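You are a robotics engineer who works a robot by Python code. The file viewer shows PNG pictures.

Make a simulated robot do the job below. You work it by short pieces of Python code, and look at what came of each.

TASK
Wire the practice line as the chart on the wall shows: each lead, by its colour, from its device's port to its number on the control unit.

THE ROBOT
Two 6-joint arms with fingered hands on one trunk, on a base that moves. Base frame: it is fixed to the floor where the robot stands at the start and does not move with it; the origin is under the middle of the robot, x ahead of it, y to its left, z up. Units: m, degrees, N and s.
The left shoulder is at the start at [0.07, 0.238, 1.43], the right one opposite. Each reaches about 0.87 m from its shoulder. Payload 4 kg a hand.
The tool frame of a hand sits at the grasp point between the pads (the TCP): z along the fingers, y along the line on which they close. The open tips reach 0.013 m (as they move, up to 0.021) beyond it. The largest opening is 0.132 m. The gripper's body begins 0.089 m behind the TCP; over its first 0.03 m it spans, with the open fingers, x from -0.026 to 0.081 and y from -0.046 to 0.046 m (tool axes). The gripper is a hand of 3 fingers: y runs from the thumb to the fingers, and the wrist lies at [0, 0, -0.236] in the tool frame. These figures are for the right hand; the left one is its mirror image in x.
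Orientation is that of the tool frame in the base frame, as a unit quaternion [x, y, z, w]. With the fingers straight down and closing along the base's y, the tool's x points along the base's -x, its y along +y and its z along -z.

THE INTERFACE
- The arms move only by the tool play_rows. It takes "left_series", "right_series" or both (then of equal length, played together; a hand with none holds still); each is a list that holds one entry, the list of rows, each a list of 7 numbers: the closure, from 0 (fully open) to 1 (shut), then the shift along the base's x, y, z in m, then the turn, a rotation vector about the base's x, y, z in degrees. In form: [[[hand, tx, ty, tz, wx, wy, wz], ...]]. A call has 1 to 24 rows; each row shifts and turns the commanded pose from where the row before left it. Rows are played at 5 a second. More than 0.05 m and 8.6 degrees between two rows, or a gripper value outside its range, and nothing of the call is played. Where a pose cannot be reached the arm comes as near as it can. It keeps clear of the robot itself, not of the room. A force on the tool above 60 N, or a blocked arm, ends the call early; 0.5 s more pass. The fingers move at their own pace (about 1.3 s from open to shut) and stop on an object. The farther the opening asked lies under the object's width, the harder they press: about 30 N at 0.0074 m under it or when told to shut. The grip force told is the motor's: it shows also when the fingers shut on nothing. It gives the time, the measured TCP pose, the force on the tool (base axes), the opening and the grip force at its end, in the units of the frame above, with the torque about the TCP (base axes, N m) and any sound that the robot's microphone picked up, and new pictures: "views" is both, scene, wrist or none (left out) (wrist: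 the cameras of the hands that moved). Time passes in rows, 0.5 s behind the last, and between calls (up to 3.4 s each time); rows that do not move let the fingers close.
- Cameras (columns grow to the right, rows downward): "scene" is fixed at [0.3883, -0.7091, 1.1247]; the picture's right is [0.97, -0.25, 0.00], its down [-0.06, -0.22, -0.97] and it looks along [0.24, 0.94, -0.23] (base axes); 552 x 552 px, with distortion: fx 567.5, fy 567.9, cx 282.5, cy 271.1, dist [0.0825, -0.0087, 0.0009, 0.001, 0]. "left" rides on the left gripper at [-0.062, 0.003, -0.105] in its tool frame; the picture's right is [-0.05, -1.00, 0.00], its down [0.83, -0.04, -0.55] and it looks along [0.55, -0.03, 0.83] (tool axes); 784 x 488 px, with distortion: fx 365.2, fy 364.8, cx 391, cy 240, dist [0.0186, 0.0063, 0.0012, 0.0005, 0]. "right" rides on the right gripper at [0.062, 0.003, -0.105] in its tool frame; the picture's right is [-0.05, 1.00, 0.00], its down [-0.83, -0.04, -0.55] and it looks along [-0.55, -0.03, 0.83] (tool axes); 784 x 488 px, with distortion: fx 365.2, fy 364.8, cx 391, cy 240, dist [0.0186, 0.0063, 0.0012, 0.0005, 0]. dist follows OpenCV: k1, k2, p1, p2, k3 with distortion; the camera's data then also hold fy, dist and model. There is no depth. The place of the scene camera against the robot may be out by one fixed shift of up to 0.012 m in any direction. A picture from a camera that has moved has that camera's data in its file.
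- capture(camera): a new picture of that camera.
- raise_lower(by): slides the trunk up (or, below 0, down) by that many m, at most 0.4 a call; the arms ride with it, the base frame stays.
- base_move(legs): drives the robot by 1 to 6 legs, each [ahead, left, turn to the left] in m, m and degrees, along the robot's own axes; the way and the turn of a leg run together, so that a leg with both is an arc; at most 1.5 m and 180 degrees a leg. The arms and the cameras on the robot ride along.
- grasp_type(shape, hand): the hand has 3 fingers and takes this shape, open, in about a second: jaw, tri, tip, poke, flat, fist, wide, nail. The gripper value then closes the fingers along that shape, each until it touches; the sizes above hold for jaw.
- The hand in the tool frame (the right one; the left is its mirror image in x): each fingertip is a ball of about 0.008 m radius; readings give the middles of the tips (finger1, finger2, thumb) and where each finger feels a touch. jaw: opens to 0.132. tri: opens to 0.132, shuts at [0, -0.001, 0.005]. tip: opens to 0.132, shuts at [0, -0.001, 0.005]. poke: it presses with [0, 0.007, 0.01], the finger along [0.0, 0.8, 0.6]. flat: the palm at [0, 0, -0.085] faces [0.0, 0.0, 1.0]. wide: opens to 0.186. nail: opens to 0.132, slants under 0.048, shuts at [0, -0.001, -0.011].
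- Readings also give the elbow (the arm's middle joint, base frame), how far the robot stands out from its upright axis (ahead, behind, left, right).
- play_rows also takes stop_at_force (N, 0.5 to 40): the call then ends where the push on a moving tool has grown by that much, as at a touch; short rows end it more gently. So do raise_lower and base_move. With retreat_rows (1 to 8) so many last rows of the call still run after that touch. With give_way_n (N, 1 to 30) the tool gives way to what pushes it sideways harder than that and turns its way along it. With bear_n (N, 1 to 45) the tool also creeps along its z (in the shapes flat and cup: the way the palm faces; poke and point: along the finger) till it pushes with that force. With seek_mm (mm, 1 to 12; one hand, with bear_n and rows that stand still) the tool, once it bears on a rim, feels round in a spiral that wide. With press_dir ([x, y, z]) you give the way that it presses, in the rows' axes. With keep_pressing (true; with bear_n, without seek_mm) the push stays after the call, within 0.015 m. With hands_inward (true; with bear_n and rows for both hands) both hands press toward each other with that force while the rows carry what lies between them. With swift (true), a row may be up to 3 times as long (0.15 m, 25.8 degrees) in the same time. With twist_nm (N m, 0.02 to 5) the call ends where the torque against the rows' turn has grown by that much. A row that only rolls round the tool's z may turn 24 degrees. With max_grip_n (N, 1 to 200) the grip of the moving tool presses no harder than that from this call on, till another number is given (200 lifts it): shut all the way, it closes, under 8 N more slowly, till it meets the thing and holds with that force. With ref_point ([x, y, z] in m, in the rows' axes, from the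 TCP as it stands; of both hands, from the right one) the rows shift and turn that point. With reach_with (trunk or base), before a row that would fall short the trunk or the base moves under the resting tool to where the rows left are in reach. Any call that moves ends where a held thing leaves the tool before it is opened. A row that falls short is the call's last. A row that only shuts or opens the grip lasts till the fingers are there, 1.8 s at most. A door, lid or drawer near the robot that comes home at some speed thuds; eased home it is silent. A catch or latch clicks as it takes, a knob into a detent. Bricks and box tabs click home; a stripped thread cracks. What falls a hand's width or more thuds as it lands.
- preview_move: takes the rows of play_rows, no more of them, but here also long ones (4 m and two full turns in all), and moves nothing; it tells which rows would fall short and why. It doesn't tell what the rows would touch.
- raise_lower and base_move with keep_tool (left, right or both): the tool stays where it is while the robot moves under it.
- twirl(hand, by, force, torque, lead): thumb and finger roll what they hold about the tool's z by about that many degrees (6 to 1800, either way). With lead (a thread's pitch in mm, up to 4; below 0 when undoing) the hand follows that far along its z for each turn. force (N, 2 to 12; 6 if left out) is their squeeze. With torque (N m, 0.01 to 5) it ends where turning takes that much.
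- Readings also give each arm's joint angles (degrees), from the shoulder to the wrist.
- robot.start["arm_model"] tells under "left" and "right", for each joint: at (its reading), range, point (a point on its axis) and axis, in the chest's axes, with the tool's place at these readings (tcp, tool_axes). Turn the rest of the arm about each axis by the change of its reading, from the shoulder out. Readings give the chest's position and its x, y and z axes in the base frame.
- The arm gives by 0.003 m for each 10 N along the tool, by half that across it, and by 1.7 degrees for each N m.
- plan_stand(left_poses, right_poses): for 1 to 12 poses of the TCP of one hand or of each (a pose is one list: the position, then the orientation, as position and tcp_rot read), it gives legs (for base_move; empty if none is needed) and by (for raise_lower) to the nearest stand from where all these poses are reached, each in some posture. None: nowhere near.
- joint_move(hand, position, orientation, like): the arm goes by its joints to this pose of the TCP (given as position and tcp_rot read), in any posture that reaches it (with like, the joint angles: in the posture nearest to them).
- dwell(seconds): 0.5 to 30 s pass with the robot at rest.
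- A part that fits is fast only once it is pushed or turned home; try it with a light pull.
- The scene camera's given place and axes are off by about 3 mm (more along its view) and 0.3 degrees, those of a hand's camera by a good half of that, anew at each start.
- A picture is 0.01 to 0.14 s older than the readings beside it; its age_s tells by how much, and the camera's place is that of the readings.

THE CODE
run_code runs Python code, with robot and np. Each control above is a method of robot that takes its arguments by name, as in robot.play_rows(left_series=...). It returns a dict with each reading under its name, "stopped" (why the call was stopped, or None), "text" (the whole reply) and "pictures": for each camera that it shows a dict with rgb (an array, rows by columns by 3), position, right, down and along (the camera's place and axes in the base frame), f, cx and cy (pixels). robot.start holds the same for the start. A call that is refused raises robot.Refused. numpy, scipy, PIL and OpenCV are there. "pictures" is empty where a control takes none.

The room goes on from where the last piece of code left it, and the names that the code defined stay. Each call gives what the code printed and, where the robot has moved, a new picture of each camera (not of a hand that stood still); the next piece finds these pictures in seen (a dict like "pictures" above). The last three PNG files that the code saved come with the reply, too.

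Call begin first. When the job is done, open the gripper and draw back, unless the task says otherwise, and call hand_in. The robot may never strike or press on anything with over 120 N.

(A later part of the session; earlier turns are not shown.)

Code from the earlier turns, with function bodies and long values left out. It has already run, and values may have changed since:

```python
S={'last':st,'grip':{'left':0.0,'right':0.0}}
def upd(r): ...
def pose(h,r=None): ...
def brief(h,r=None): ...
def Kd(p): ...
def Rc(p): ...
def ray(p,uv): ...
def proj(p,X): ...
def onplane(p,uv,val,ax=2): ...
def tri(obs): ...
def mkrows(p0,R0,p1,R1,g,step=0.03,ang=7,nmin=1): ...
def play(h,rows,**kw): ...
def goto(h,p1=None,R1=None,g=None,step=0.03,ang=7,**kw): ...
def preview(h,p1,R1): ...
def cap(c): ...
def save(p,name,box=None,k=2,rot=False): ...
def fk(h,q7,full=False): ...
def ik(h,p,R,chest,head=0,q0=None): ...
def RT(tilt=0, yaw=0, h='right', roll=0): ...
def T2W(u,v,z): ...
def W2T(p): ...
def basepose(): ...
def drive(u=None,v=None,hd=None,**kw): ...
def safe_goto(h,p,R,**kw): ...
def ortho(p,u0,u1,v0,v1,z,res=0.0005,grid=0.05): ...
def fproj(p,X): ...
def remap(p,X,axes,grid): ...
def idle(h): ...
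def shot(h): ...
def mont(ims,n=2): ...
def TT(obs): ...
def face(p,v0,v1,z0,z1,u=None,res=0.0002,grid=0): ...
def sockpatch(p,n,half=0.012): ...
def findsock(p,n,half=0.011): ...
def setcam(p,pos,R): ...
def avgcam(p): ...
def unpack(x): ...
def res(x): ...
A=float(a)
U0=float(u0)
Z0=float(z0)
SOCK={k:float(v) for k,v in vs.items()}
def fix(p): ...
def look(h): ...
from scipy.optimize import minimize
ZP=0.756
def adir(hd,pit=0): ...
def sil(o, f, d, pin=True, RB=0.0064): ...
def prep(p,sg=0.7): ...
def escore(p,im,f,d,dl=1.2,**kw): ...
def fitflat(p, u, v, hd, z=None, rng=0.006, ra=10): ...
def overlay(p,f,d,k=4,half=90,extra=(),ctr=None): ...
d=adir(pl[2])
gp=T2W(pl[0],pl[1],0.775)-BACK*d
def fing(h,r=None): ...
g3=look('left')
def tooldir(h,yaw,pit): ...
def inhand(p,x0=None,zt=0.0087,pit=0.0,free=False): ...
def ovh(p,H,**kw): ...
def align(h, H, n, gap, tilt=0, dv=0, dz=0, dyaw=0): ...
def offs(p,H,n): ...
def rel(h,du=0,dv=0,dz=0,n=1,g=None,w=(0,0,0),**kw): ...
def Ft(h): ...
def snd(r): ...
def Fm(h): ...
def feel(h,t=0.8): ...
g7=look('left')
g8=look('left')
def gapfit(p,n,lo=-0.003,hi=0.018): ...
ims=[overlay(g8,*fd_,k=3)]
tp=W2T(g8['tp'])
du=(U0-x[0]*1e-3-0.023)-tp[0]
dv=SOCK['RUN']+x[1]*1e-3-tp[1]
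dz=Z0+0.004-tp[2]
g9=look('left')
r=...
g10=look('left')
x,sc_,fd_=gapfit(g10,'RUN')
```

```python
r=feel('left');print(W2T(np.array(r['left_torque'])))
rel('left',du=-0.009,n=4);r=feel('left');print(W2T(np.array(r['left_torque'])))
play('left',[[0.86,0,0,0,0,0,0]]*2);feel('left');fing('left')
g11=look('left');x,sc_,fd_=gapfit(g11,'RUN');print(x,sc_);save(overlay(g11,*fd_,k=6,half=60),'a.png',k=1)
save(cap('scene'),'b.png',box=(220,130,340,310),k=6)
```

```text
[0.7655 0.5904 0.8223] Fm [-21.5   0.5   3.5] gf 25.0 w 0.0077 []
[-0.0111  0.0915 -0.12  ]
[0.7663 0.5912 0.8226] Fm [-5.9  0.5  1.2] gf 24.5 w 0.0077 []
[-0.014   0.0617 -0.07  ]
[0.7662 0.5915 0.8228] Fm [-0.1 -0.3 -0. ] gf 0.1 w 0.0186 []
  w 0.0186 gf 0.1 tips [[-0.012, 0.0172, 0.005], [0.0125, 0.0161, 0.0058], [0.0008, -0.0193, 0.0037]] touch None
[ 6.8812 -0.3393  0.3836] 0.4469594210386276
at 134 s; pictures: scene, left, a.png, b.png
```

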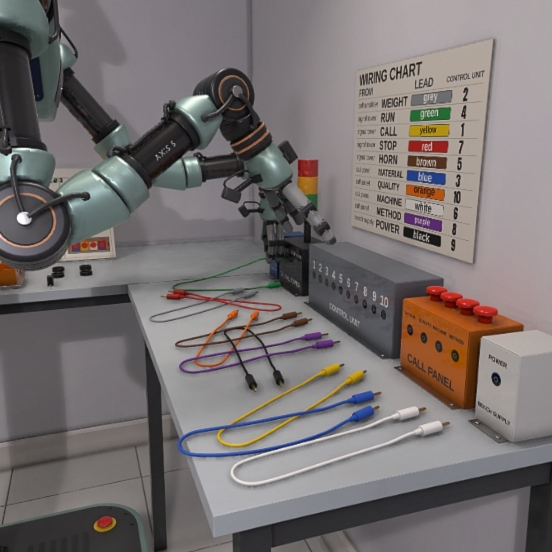

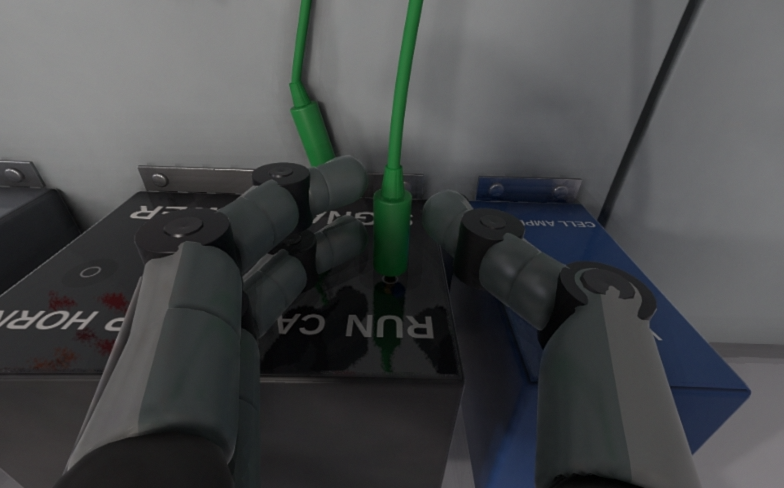

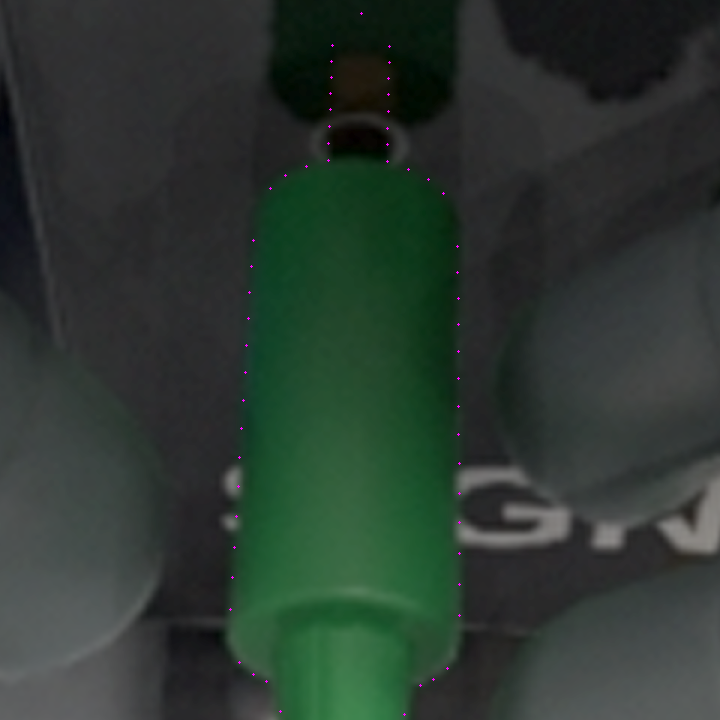

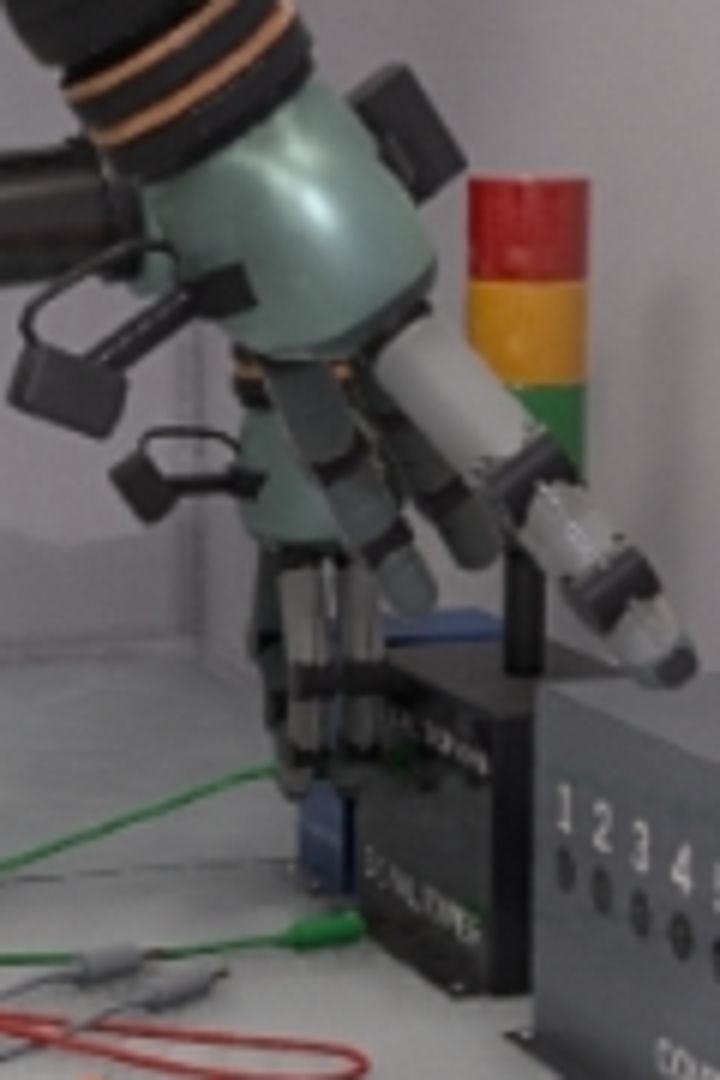

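```python
def feel(h,t=0.8):
    r=upd(robot.dwell(seconds=t)); 
    print(np.round(W2T(pose(h)[0]),4),'Fm',Fm(h),'T',np.round(W2T(np.array(r[h+'_torque'])),2),'gf',r[h+'_gripper_force'],'w',r[h+'_gripper_width'],snd(r)); return r
tp=W2T(g11['tp'])
du=(U0-x[0]*1e-3-0.0165)-tp[0];dv=SOCK['RUN']+x[1]*1e-3-tp[1];dz=Z0+0.0045-tp[2];print(du,dv,dz)
rel('left',du,dv,dz,n=3);feel('left')
play('left',[[1,0,0,0,0,0,0]]*3,max_grip_n=20);feel('left');fing('left')
for i in range(6):
    r=rel('left',du=0.002,n=2,stop_at_force=15);print(W2T(pose('left')[0]),Ft('left'),np.round(W2T(np.array(r['left_torque'])),2),snd(r))
    if r['stopped'] or Ft('left')[0]<-15:break
fing('left')
g12=look('left');x,sc_,fd_=gapfit(g12,'RUN');print(x,sc_);save(overlay(g12,*fd_,k=6,half=60),'a.png',k=1)
```

```text
0.005943449106392662 -0.0002931771045633358 0.0011191828613428267
[0.7747 0.5891 0.8239] Fm [-0.2 -0.1  0.1] T [-0.   -0.04  0.02] gf 0.0 w 0.0186 []
[0.7745 0.5892 0.8241] Fm [ 0.8  1.2 -0. ] T [0.01 0.04 0.  ] gf 19.7 w 0.0098 []
  w 0.0098 gf 19.7 tips [[-0.0112, 0.0119, 0.005], [0.0121, 0.0107, 0.0052], [-0.0005, -0.0116, 0.0034]] touch [[-0.0117, 0.0072, 0.0043], [0.0118, 0.0059, 0.0049], [-0.0004, -0.0057, 0.0038]]
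[0.7749 0.5892 0.824 ] [-3.8  1.4 -1.2] [0.03 0.06 0.02] []
[0.776  0.5912 0.8238] [-5.8  0.8  0.3] [0.01 0.08 0.01] []
[0.7758 0.5904 0.823 ] [-9.4  0.6  0.5] [ 0.01  0.03 -0.02] []
[0.7763 0.5906 0.8231] [-13.1   0.9   0.2] [-0.   -0.01 -0.12] []
[0.7775 0.59   0.8231] [-17.    1.3  -0.4] [-0.03 -0.08 -0.17] []
  w 0.0097 gf 20.1 tips [[-0.0112, 0.0119, 0.005], [0.0121, 0.0107, 0.0052], [-0.0005, -0.0116, 0.0034]] touch [[-0.0121, 0.0073, 0.0051], [0.0116, 0.0064, 0.0043], [0.0001, -0.0054, 0.0028]]
[ 4.1898 -1.1459  0.393 ] 0.38772896147872266
at 143 s; pictures: scene, left, a.png
```

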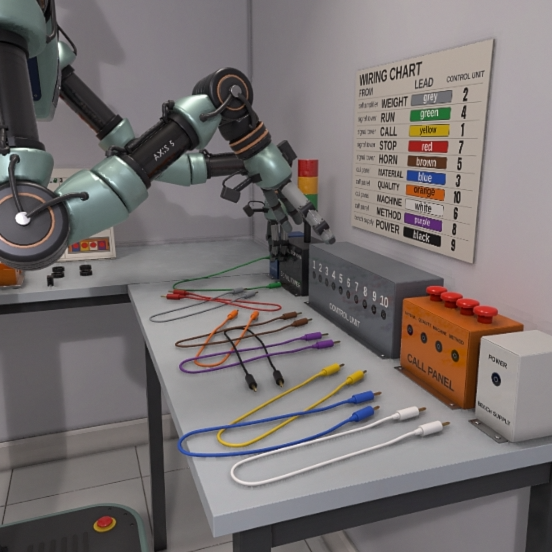

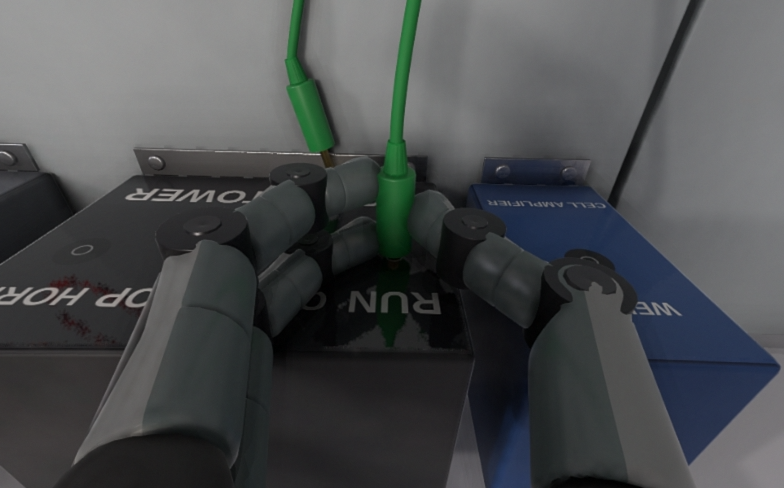

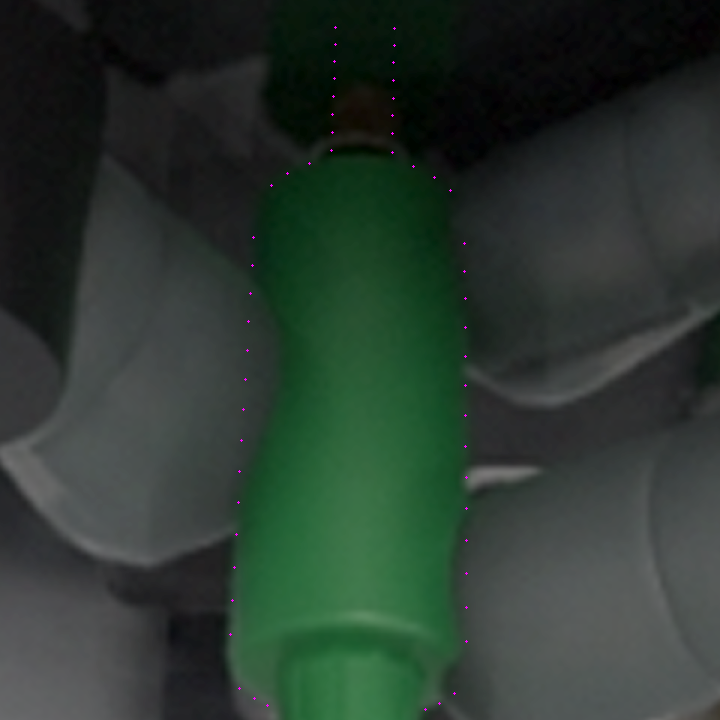

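```python
rel('left',du=-0.0085,n=4);feel('left')
play('left',[[0.86,0,0,0,0,0,0]]*2);feel('left')
g13=look('left');x,sc_,fd_=gapfit(g13,'RUN');print(x,sc_);ims=[overlay(g13,*fd_,k=6,half=60)]
tp=W2T(g13['tp'])
du=(U0-x[0]*1e-3-0.021)-tp[0];dv=SOCK['RUN']+x[1]*1e-3-tp[1];dz=Z0+0.0045-tp[2];print(du,dv,dz)
rel('left',du,dv,dz,n=3);feel('left')
play('left',[[1,0,0,0,0,0,0]]*3,max_grip_n=15);feel('left');fing('left')
for i in range(6):
    r=rel('left',du=0.002,n=2,stop_at_force=15);print(W2T(pose('left')[0]),Ft('left'),np.round(W2T(np.array(r['left_torque'])),2),snd(r))
    if r['stopped'] or Ft('left')[0]<-15:break
fing('left')
g14=look('left');x,sc_,fd_=gapfit(g14,'RUN');print(x,sc_);ims.append(overlay(g14,*fd_,k=6,half=60));save(np.hstack(ims),'a.png',k=1)
```

```text
[0.7768 0.5894 0.8258] Fm [-0.8  1.3  0. ] T [-0.01  0.03 -0.02] gf 19.9 w 0.0096 []
[0.7771 0.591  0.8235] Fm [-0.1  0.3  0.2] T [-0.01 -0.01  0.01] gf 0.1 w 0.0195 []
[3.897  0.9521 0.078 ] 0.4502067020195618
-0.0053660082791566754 0.0008837362462627008 -0.0009810256895350644
[0.7704 0.5916 0.8243] Fm [-0.  -0.2 -0.2] T [-0.04 -0.06 -0.01] gf 0.1 w 0.0189 []
[0.7702 0.5913 0.8241] Fm [-0.4 -0.1  0.2] T [-0.01  0.05  0.01] gf 15.4 w 0.0094 []
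  w 0.0094 gf 15.4 tips [[-0.0117, 0.0114, 0.0056], [0.0129, 0.0113, 0.0053], [-0.0005, -0.0116, 0.0034]] touch [[-0.0098, 0.0059, 0.0049], [0.0107, 0.0061, 0.0049], [0.0001, -0.0058, 0.003]]
[0.7703 0.5912 0.8243] [-1.9 -0.4 -0.3] [0.02 0.01 0.01] []
[0.7708 0.5912 0.8241] [-6.6  0.  -0.3] [0.01 0.04 0.  ] []
[0.7714 0.5911 0.8235] [-9.6 -0.2 -0.8] [ 0.01  0.05 -0.01] []
[0.7755 0.59   0.8237] [-10.2   0.6  -1.3] [0.01 0.04 0.01] [('heard', 'snap')]
[0.776  0.5901 0.8238] [-10.7  -0.5   0.8] [ 0.04  0.02 -0.07] []
[0.7759 0.5907 0.823 ] [-15.2  -0.1   1.9] [ 0.    0.01 -0.04] []
  w 0.0095 gf 15.0 tips [[-0.0117, 0.0114, 0.0056], [0.0129, 0.0113, 0.0053], [-0.0002, -0.0123, 0.0029]] touch [[-0.0111, 0.0058, 0.0046], [0.0116, 0.0058, 0.0046], [-0.0003, -0.0059, 0.003]]
[ 0.6767  0.3174 -0.4298] 0.38064755652949467
at 157 s; pictures: scene, a.png
```

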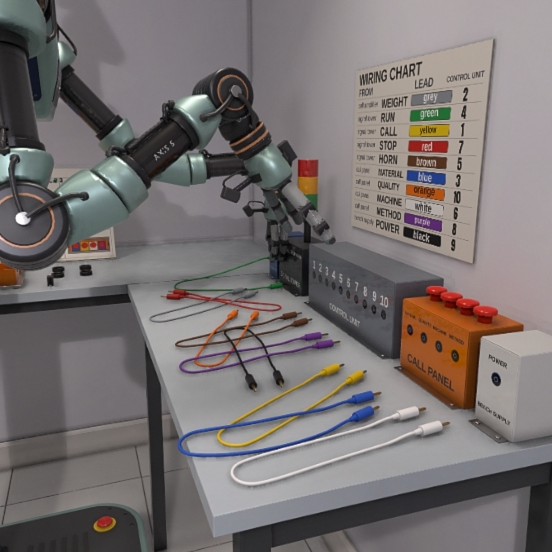

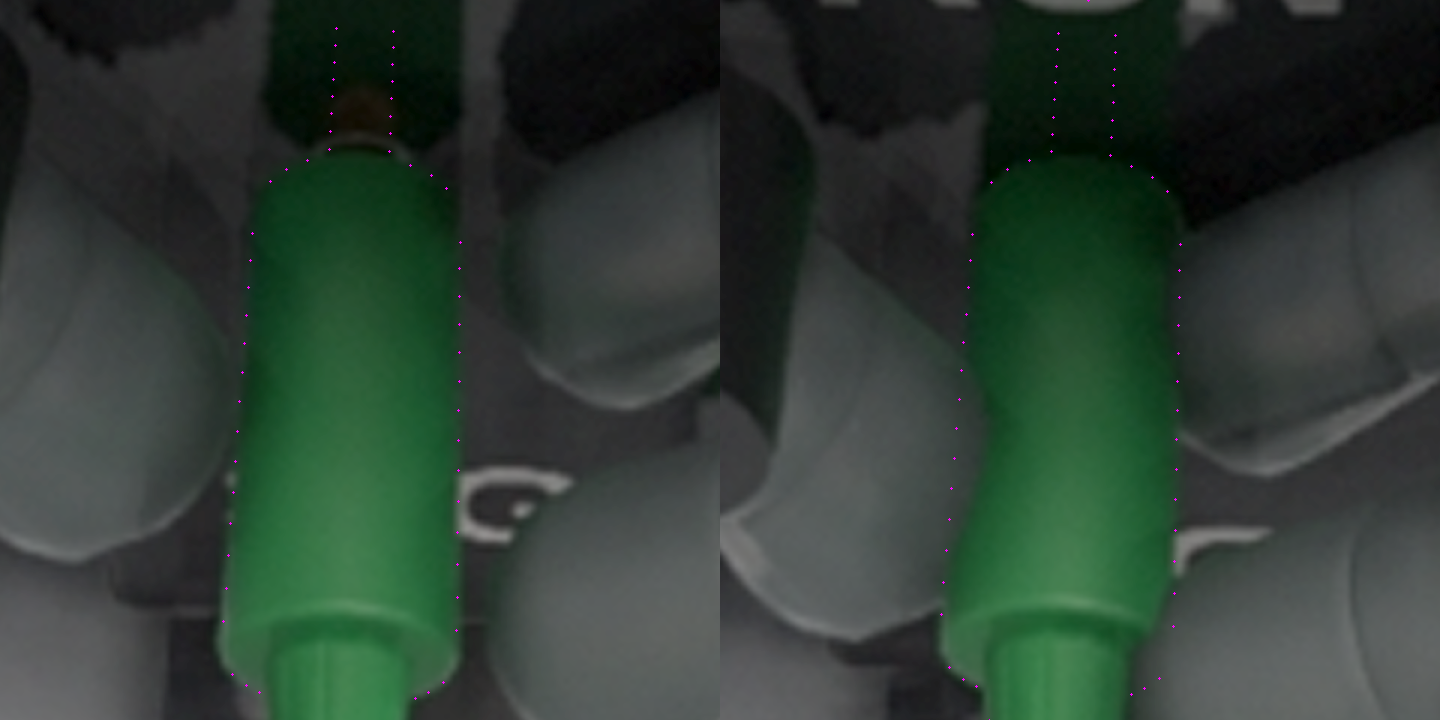

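```python
def relax(h,target=0.0):
    for i in range(3):
        upd(robot.dwell(seconds=0.5));f=Fm(h)
        if abs(f[0]-target)<1.5:break
        rel(h,du=float(np.clip((f[0]-target)*0.00048,-0.01,0.004)),n=2)
    return f
def release(h,g=0.86):
    relax(h);play(h,[[g,0,0,0,0,0,0]]*2)
def leave(h,up=0.045):
    rel(h,du=-0.003,dz=0.004,n=1);rel(h,dz=up,du=-0.004,n=3)
release('left');g=look('left');x,sc_,fd_=gapfit(g,'RUN');print(x,sc_)
leave('left')
goto('left',T2W(0.72,0.57,0.87),RT(0,A,'left'),g=0.3);upd(robot.dwell(seconds=1))
g=look('left');save(ortho(g,0.62,0.80,0.45,0.70,ZP,res=0.00025,grid=0.02),'a.png',k=1)
```

```text
[ 0.2241  0.0824 -0.1264] 0.440473330256186
at 165 s; pictures: scene, left, a.png
```

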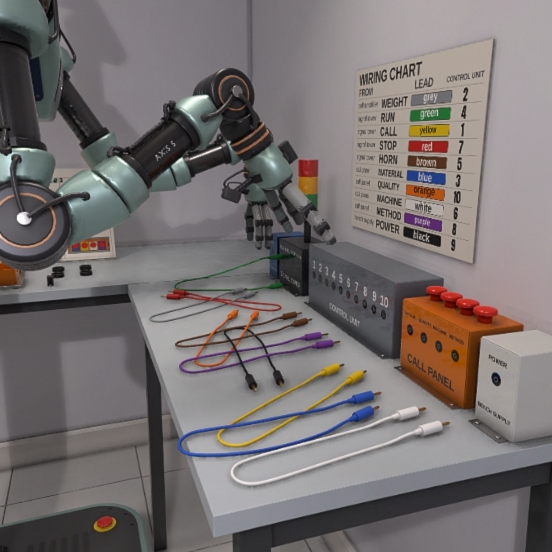

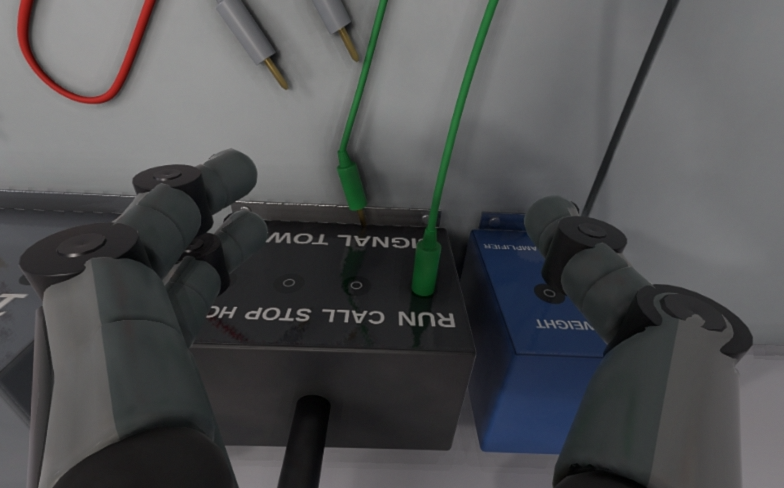

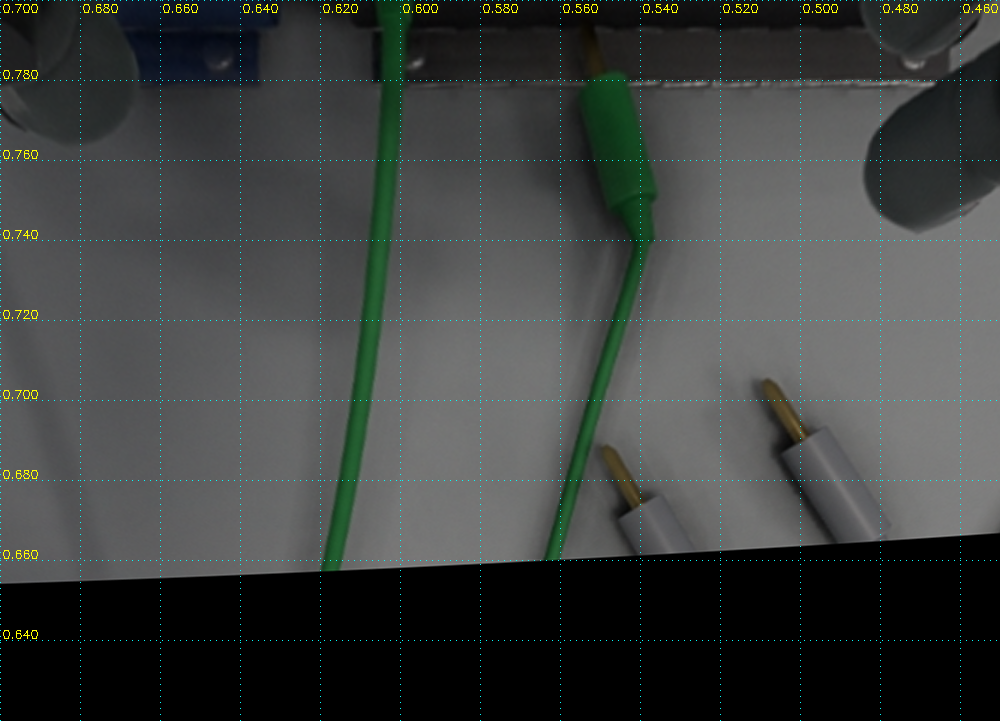

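```python
def toolpt(p,uv,xval):
    o,v=ray(p,uv);o=p['tR'].inv().apply(o-p['tp']);v=p['tR'].inv().apply(v);return o+v*(xval-o[0])/v[0]
print('w=6 thumb distal',toolpt(g3,(469,219),-0.0105),'middle',toolpt(g3,(580,275),-0.012),'edge',toolpt(g3,(627,295),-0.012),toolpt(g3,(500,225),-0.0105))
print('w=6 finger distal',toolpt(g3,(298,173),-0.022),'middle',toolpt(g3,(204,223),-0.0245),'edge',toolpt(g3,(157,238),-0.0245),toolpt(g3,(269,175),-0.022))
print('w=26 thumb distal',toolpt(g3,(500,222),-0.0105),'middle',toolpt(g3,(618,285),-0.012),toolpt(g3,(667,305),-0.012))
print('w=26 finger distal',toolpt(g3,(268,172),-0.022),'middle',toolpt(g3,(171,228),-0.0245),toolpt(g3,(121,243),-0.0245))
pl=fitflat(g,0.764,0.548,14);print(pl)
# height of the plugged green cord
print(TT([(g,(431,228)),(seen['scene'],(267,258))]))
goto('left',T2W(0.58,0.57,0.88),RT(0,A,'left'),g=0.0);upd(robot.dwell(seconds=1))
gb=look('left');save(ortho(gb,0.44,0.80,0.35,0.72,ZP-0.003,res=0.0004,grid=0.05),'a.png',k=1)
```

```text
w=6 thumb distal [-0.0105 -0.0211 -0.0157] middle [-0.012  -0.0414 -0.0413] edge [-0.012  -0.0487 -0.0474] [-0.0105 -0.0294 -0.0183]
w=6 finger distal [-0.022   0.0265 -0.0154] middle [-0.0245  0.0374 -0.0462] edge [-0.0245  0.0432 -0.0518] [-0.022   0.0335 -0.0176]
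w=26 thumb distal [-0.0105 -0.0298 -0.0166] middle [-0.012  -0.0485 -0.0442] [-0.012  -0.0555 -0.05  ]
w=26 finger distal [-0.022   0.0343 -0.0158] middle [-0.0245  0.0424 -0.0484] [-0.0245  0.0481 -0.0537]
(np.float64(0.7637420912632129), np.float64(0.5456099974776873), np.float64(15.07936106094698), np.float64(0.4206820679801051))
(array([0.7539, 0.5902, 0.8252]), [0.0021, 0.0021])
at 168 s; pictures: scene, left, a.png
```

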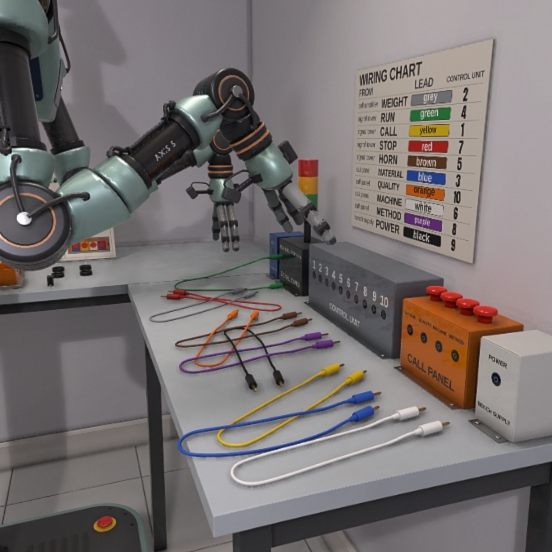

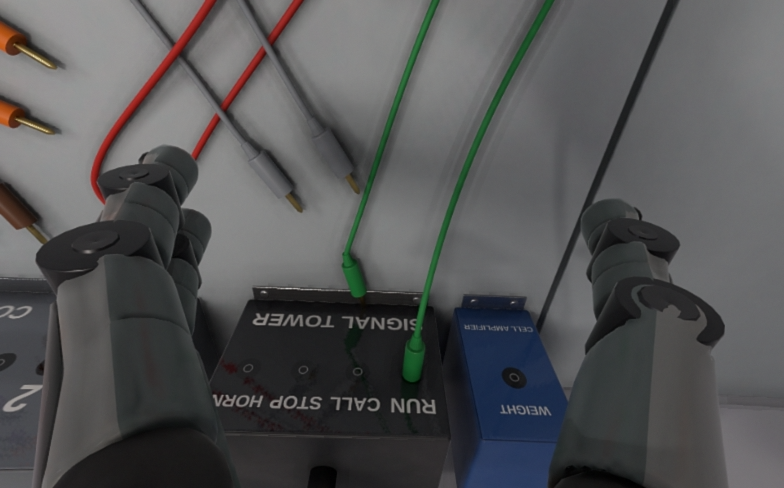

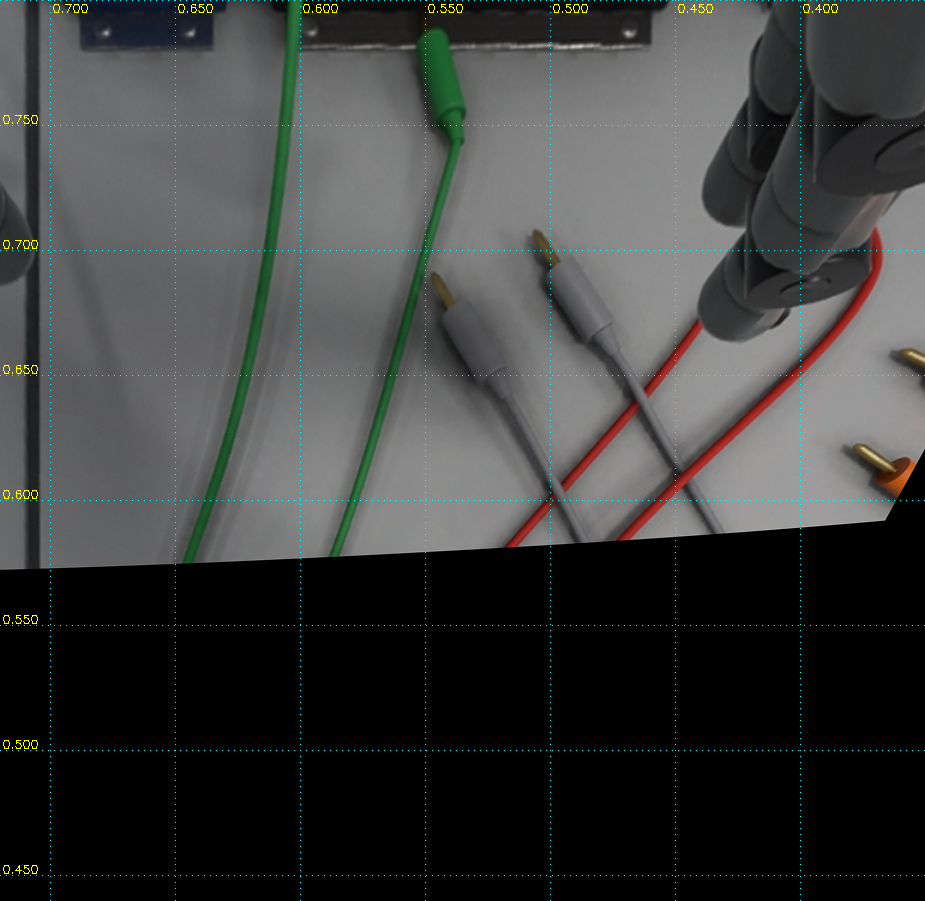

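```python
def mv(h,p,R=None,step=0.03,**kw):
    p0,R0=pose(h);R=R0 if R is None else R
    rows=mkrows(p0,R0,np.array(p),R,kw.pop('g',S['grip'][h]),step,kw.pop('ang',7))
    t=robot.preview_move(**{h+'_series':[mkrows(p0,R0,np.array(p),R,0,0.05,12)[:24]]})['text']
    if not t.startswith('every row'): raise RuntimeError(t[:500])
    return play(h,rows,**kw)
Rg=RT(0,A+15,'left')
mv('left',T2W(0.72,0.505,0.86),Rg,g=0.83)
mv('left',T2W(0.735,0.512,0.788),Rg,step=0.02)
d=adir(pl[2]);gp=T2W(pl[0],pl[1],0.788)-0.009*d
r=mv('left',gp,Rg,step=0.005,stop_at_force=3);feel('left');fing('left')
g=look('left');pl=fitflat(g,*pl[:3],rng=0.003,ra=5);print(pl,W2T(g['tp']))
d=adir(pl[2]);save(overlay(g,T2W(pl[0],pl[1],ZP)+0.015*d,d,k=3,half=130),'a.png',k=1)
```

```text
Traceback (most recent call last):
  File "code35", line 9, in <module>
    mv('left',T2W(0.72,0.505,0.86),Rg,g=0.83)
    ~~^^^^^^^^^^^^^^^^^^^^^^^^^^^^^^^^^^^^^^^
  File "code35", line 6, in mv
    if not t.startswith('every row'): raise RuntimeError(t[:500])
                                      ^^^^^^^^^^^^^^^^^^^^^^^^^^^
RuntimeError: left hand would fall short: row 2, 3 (row 2: the arm would meet the robot's body; short by 0.032 m and 5.0 degrees; the last pose is in reach with the trunk moved by 0.1 m; with reach_with the robot looks for a place from which the rows are in reach)
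left fingertips at the last pose, as now bent (base frame): [[0.68, 0.501, 0.854], [0.702, 0.51, 0.854], [0.639, 0.645, 0.855]]
at 168 s; pictures: scene
```

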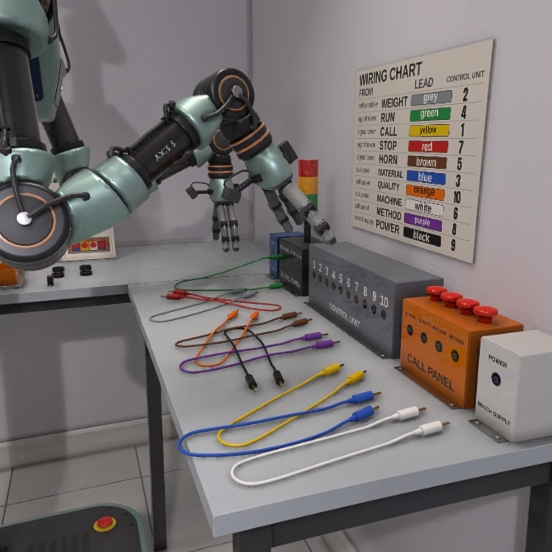

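```python
drive(u=0.18,v=0.23)
mv('left',T2W(0.72,0.505,0.86),Rg,g=0.83)
mv('left',T2W(0.735,0.512,0.788),Rg,step=0.02)
d=adir(pl[2]);gp=T2W(pl[0],pl[1],0.788)-0.009*d
r=mv('left',gp,Rg,step=0.005,stop_at_force=3);feel('left');fing('left')
g=look('left');pl=fitflat(g,*pl[:3],rng=0.003,ra=5);print(pl,W2T(g['tp']))
d=adir(pl[2]);save(overlay(g,T2W(pl[0],pl[1],ZP)+0.015*d,d,k=3,half=130),'a.png',k=1)
```

```text
base (array([0.1805, 0.2324]), 5.8) None chest z 1.3096
[0.7551 0.5426 0.7882] Fm [-1.  -1.1 -0.3] T [ 0.   -0.06  0.1 ] gf 0.2 w 0.022 []
  w 0.022 gf 0.2 tips [[-0.0122, 0.0192, 0.0055], [0.0123, 0.0192, 0.0052], [0.0, -0.0203, 0.0033]] touch None
(np.float64(0.763949367996081), np.float64(0.5430954938512221), np.float64(18.127536788149598), np.float64(0.435386422461113)) [0.7554 0.5423 0.7879]
at 176 s; pictures: scene, right, left, a.png
```

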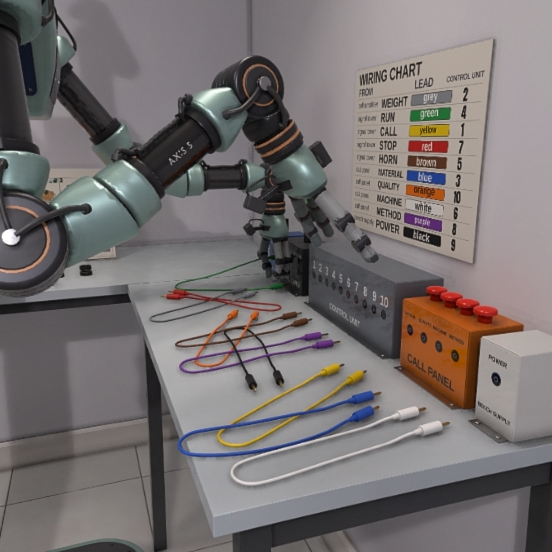

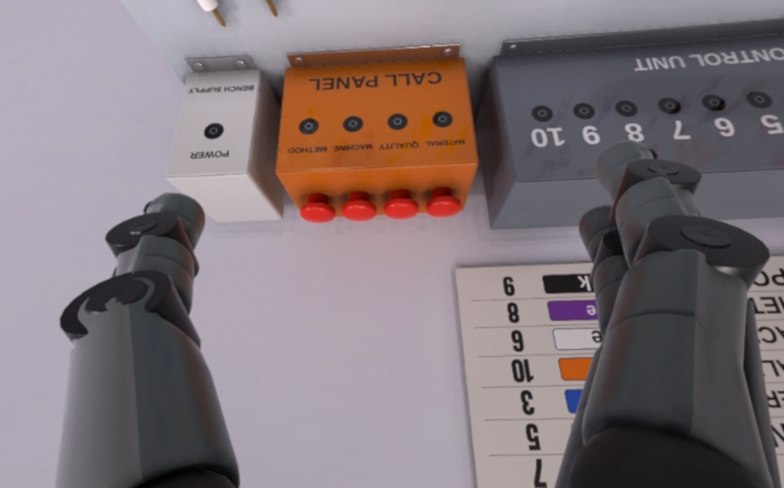

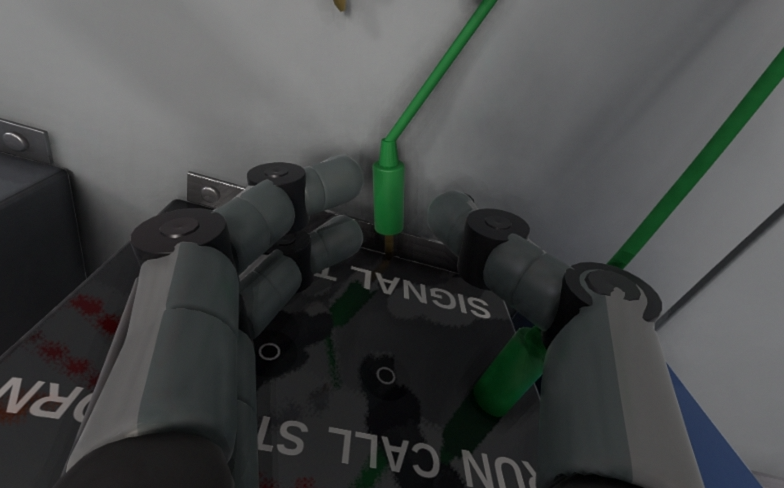

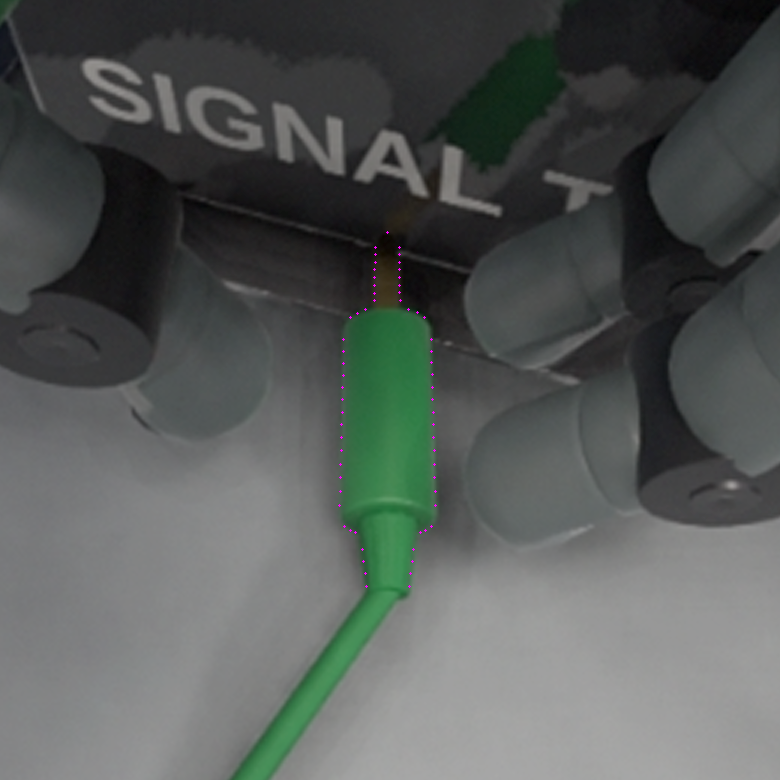

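```python
rel('left',du=-0.0006,dv=-0.0022,n=1);feel('left')
r=rel('left',dz=-0.027,n=12,stop_at_force=3);feel('left');fing('left')
g=look('left');pl=fitflat(g,*pl[:3],rng=0.003,ra=5);print(pl,W2T(g['tp']))
d=adir(pl[2]);save(overlay(g,T2W(pl[0],pl[1],ZP)+0.015*d,d,k=3,half=130),'a.png',k=1)
```

```text
[0.7561 0.5407 0.7883] Fm [-0.3 -0.3  0.2] T [0.   0.04 0.  ] gf 0.1 w 0.0222 []
STOPPED stopped in row 7 (left hand): the force on the tool changed by as much as was asked; the commanded pose now lies on the row's line, as far along as the tool got
[0.7557 0.54   0.7806] Fm [-0.8 -1.   1.8] T [ 0.12 -0.01  0.02] gf 0.0 w 0.0226 []
  w 0.0226 gf 0.0 tips [[-0.0122, 0.0192, 0.0055], [0.0123, 0.0192, 0.0052], [0.0, -0.0212, 0.004]] touch None
(np.float64(0.7652128736753562), np.float64(0.5429967258889692), np.float64(18.388394715908607), np.float64(0.42357353369394934)) [0.7556 0.5402 0.7802]
at 180 s; pictures: scene, left, a.png
```

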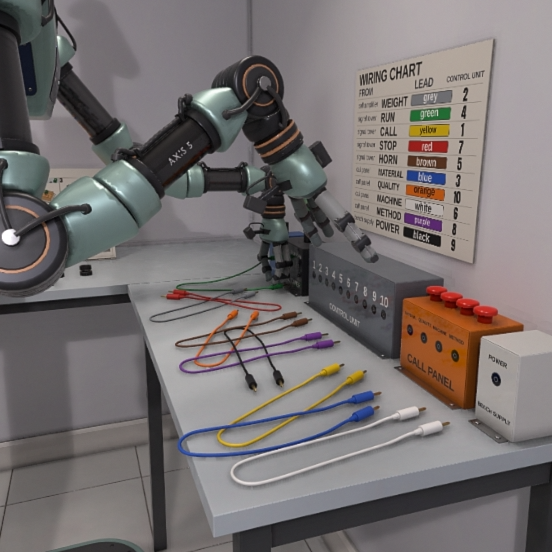

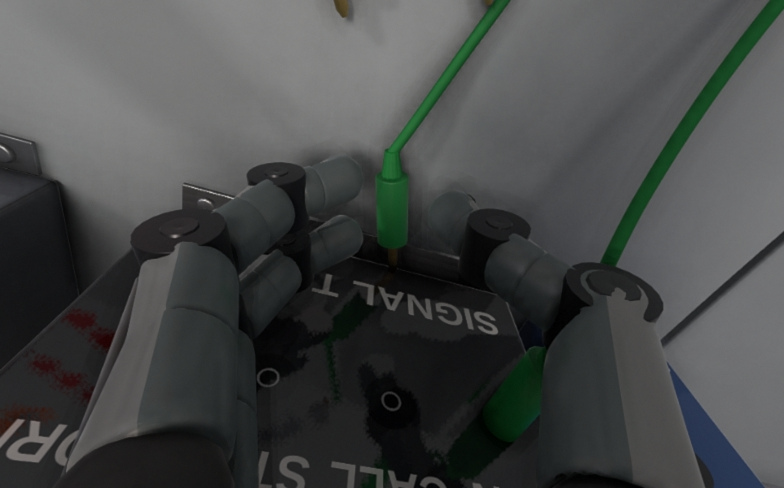

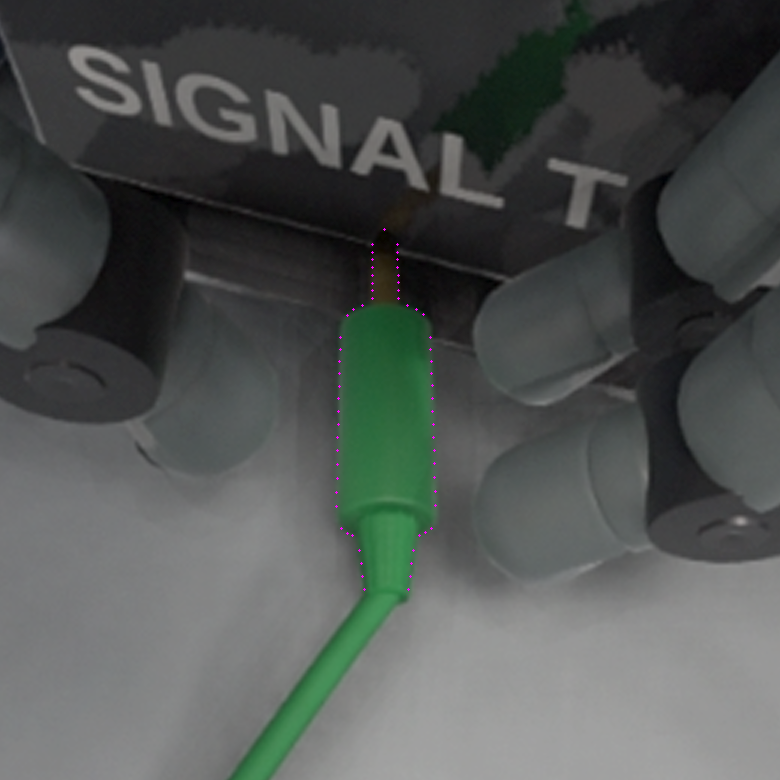

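```python
rel('left',dz=0.006,n=1)
rel('left',du=-0.015*np.cos(np.radians(18)),dv=-0.015*np.sin(np.radians(18))-0.001,n=2,w=(0,0,3))
r=rel('left',dz=-0.027,n=12,stop_at_force=3);feel('left');fing('left')
g=look('left');pl=fitflat(g,*pl[:3],rng=0.003,ra=5);print(pl,W2T(g['tp']))
d=adir(pl[2]);save(overlay(g,T2W(pl[0],pl[1],ZP)+0.015*d,d,k=3,half=130),'a.png',k=1)
```

```text
STOPPED stopped in row 12 (left hand): the force on the tool changed by as much as was asked; the commanded pose now lies on the row's line, as far along as the tool got
[0.7407 0.5354 0.7653] Fm [-0.1  0.2  0.6] T [0.   0.02 0.03] gf 0.1 w 0.0223 []
  w 0.0223 gf 0.1 tips [[-0.0122, 0.0192, 0.0055], [0.0123, 0.0192, 0.0052], [-0.0005, -0.0198, 0.0046]] touch [None, None, [-0.0003, -0.023, 0.0139]]
(np.float64(0.7643665993779887), np.float64(0.5430207983783317), np.float64(19.055478954797998), np.float64(0.40635666277556287)) [0.7403 0.5351 0.7643]
at 185 s; pictures: scene, left, a.png
```

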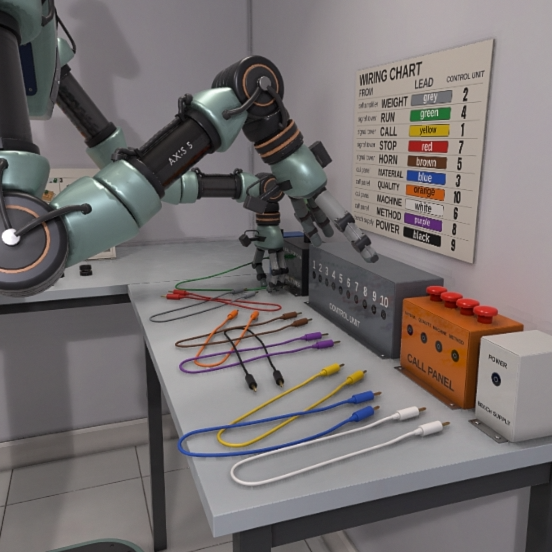

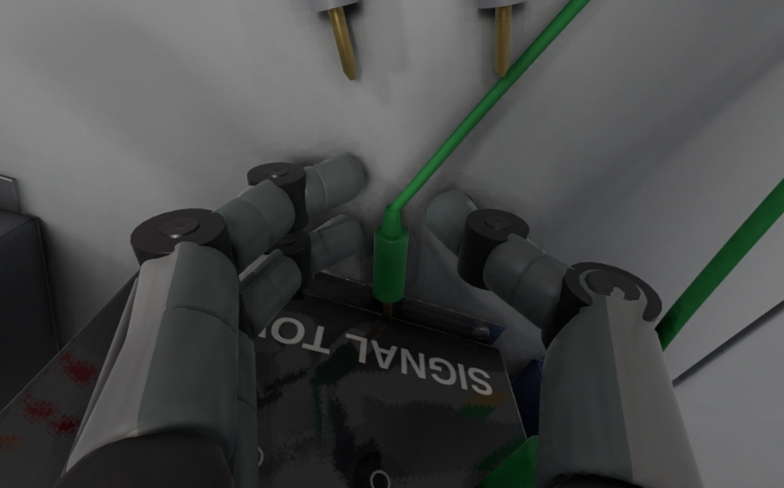

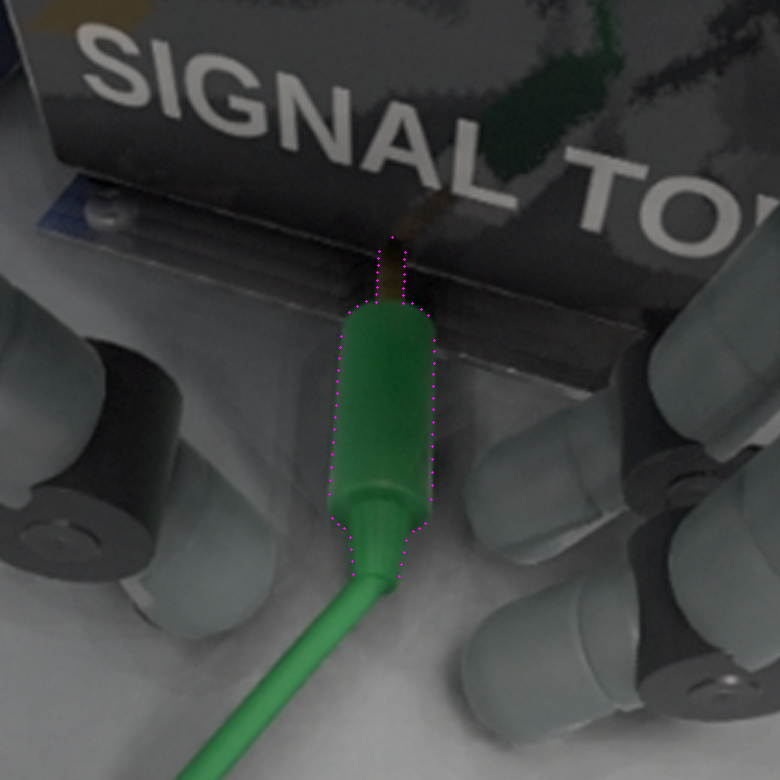

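```python
r=rel('left',du=0.016*np.cos(np.radians(19)),dv=0.016*np.sin(np.radians(19)),dz=0.0003,n=8,stop_at_force=3);feel('left');fing('left')
g=look('left');pl=fitflat(g,*pl[:3],rng=0.003,ra=5);print(pl,W2T(g['tp']))
back=(np.array(pl[:2])-W2T(g['tp'])[:2])@np.array([np.cos(np.radians(19)),np.sin(np.radians(19))])+0.015;print(back)
if back<0.027:
    play('left',[[1,0,0,0,0,0,0]]*3,max_grip_n=15);feel('left');fing('left')
    rel('left',du=-0.02,dv=-0.01,dz=0.004,n=5);feel('left');fing('left')
    g=look('left');H=inhand(g);print(H['x'],H['sc']);save(ovh(g,H),'a.png',k=1)
```

```text
[0.7545 0.5405 0.7645] Fm [-0.4 -0.6  1. ] T [ 0.04 -0.02  0.02] gf 0.1 w 0.0214 []
  w 0.0214 gf 0.1 tips [[-0.0122, 0.0192, 0.0055], [0.0123, 0.0192, 0.0052], [-0.0005, -0.0198, 0.0046]] touch [None, None, [-0.0004, -0.0221, 0.0152]]
(np.float64(0.76335563555004), np.float64(0.543596437691674), np.float64(18.76829924981152), np.float64(0.4114465480093407)) [0.7547 0.5399 0.7642]
0.024407808355805756
[0.7563 0.5398 0.7653] Fm [-0.1  0.6  2.4] T [ 0.02 -0.03  0.02] gf 10.2 w 0.0039 []
  w 0.0039 gf 10.2 tips [[-0.0116, 0.0102, 0.0044], [0.0126, 0.0103, 0.0064], [-0.0002, -0.0119, 0.0038]] touch [[-0.0112, 0.0033, 0.0083], [0.0105, 0.0054, 0.0068], [0.0001, -0.006, 0.0073]]
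[0.7363 0.5298 0.7667] Fm [ 0.1 -0.1  0. ] T [-0.01  0.03  0.04] gf 5.1 w 0.0037 []
  w 0.0037 gf 5.1 tips [[-0.0115, 0.0084, 0.0052], [0.0126, 0.0103, 0.0064], [-0.0005, -0.0124, 0.0059]] touch [[-0.0112, 0.004, 0.0092], [0.0108, 0.0051, 0.0081], [0.0007, -0.0061, 0.0078]]
[24.6142 -2.6992 -5.47  ] 0.3417099330321525
at 192 s; pictures: scene, left, a.png
```

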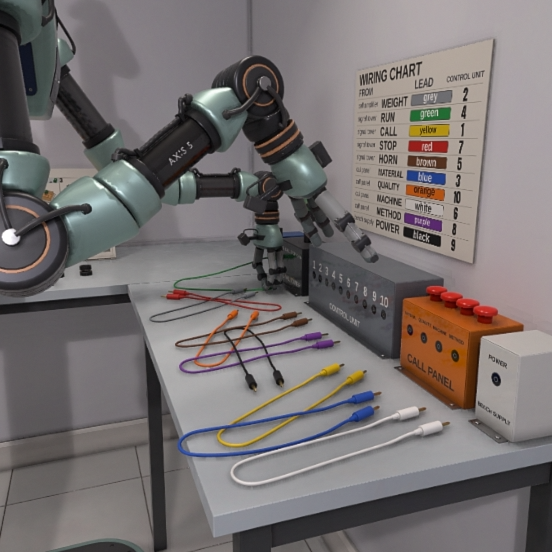

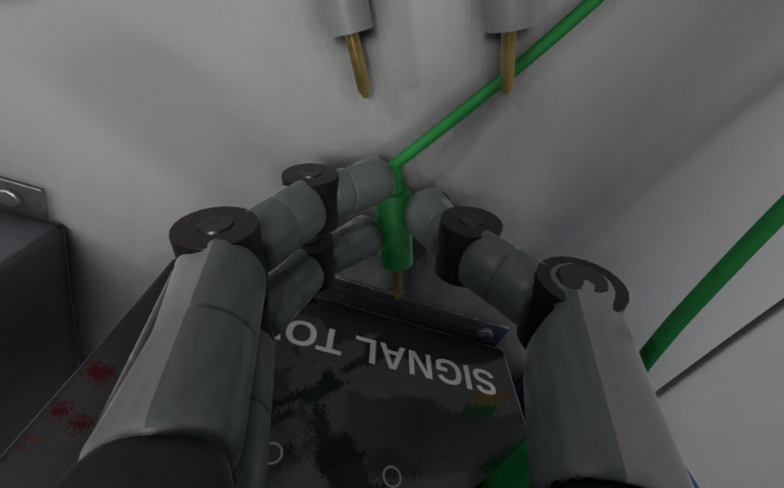

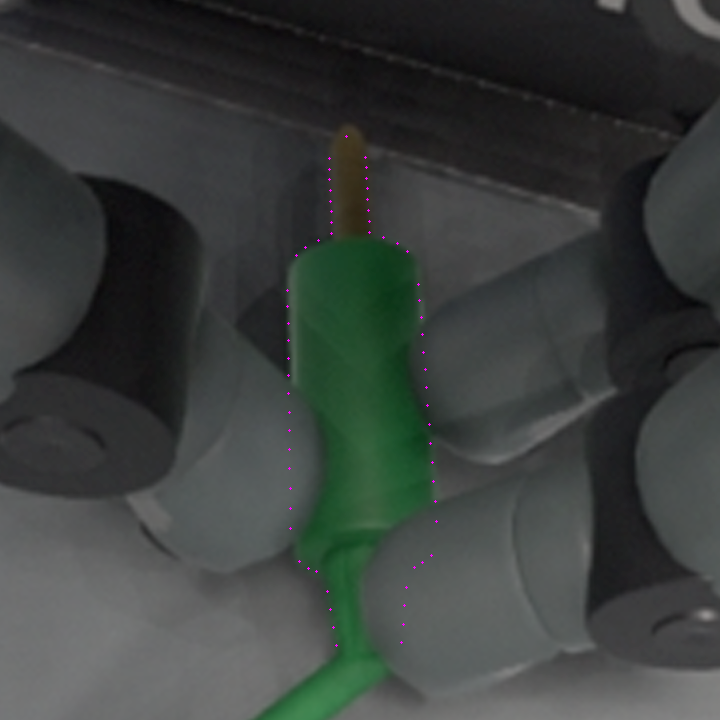

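```python
rel('left',du=-0.002,dv=-0.012,dz=0.012,n=4);rel('left',du=-0.004,dv=-0.02,dz=0.05,n=8);feel('left');fing('left')
g=look('left');H=inhand(g,H['x']);Hf=inhand(g,H['x'],free=True);print(H['x'],H['sc'],Hf['x'],Hf['sc'])
save(np.hstack([ovh(g,H),ovh(g,Hf)]),'a.png',k=1)
sc=cap('scene');c=proj(sc,g['tp']);print(c)
save(sc,'b.png',box=(int(c[0])-130,int(c[1])-30,int(c[0])+40,int(c[1])+70),k=7)
```

```text
[0.7302 0.4981 0.8306] Fm [-0.4  0.2 -0.2] T [ 0.    0.02 -0.02] gf 4.8 w 0.0037 []
  w 0.0037 gf 4.8 tips [[-0.0118, 0.0077, 0.0048], [0.0126, 0.0103, 0.0064], [-0.0001, -0.012, 0.0035]] touch [[-0.009, 0.0041, 0.0089], [0.0114, 0.0053, 0.008], [0.0006, -0.0065, 0.0084]]
[24.4885 -2.6963 -5.6252] 0.35722624635801903 [26.165  -2.8101 -5.6701 13.0408  5.8763] 0.36425267597303274
[268.9547 265.1233]
at 197 s; pictures: scene, left, a.png, b.png
```

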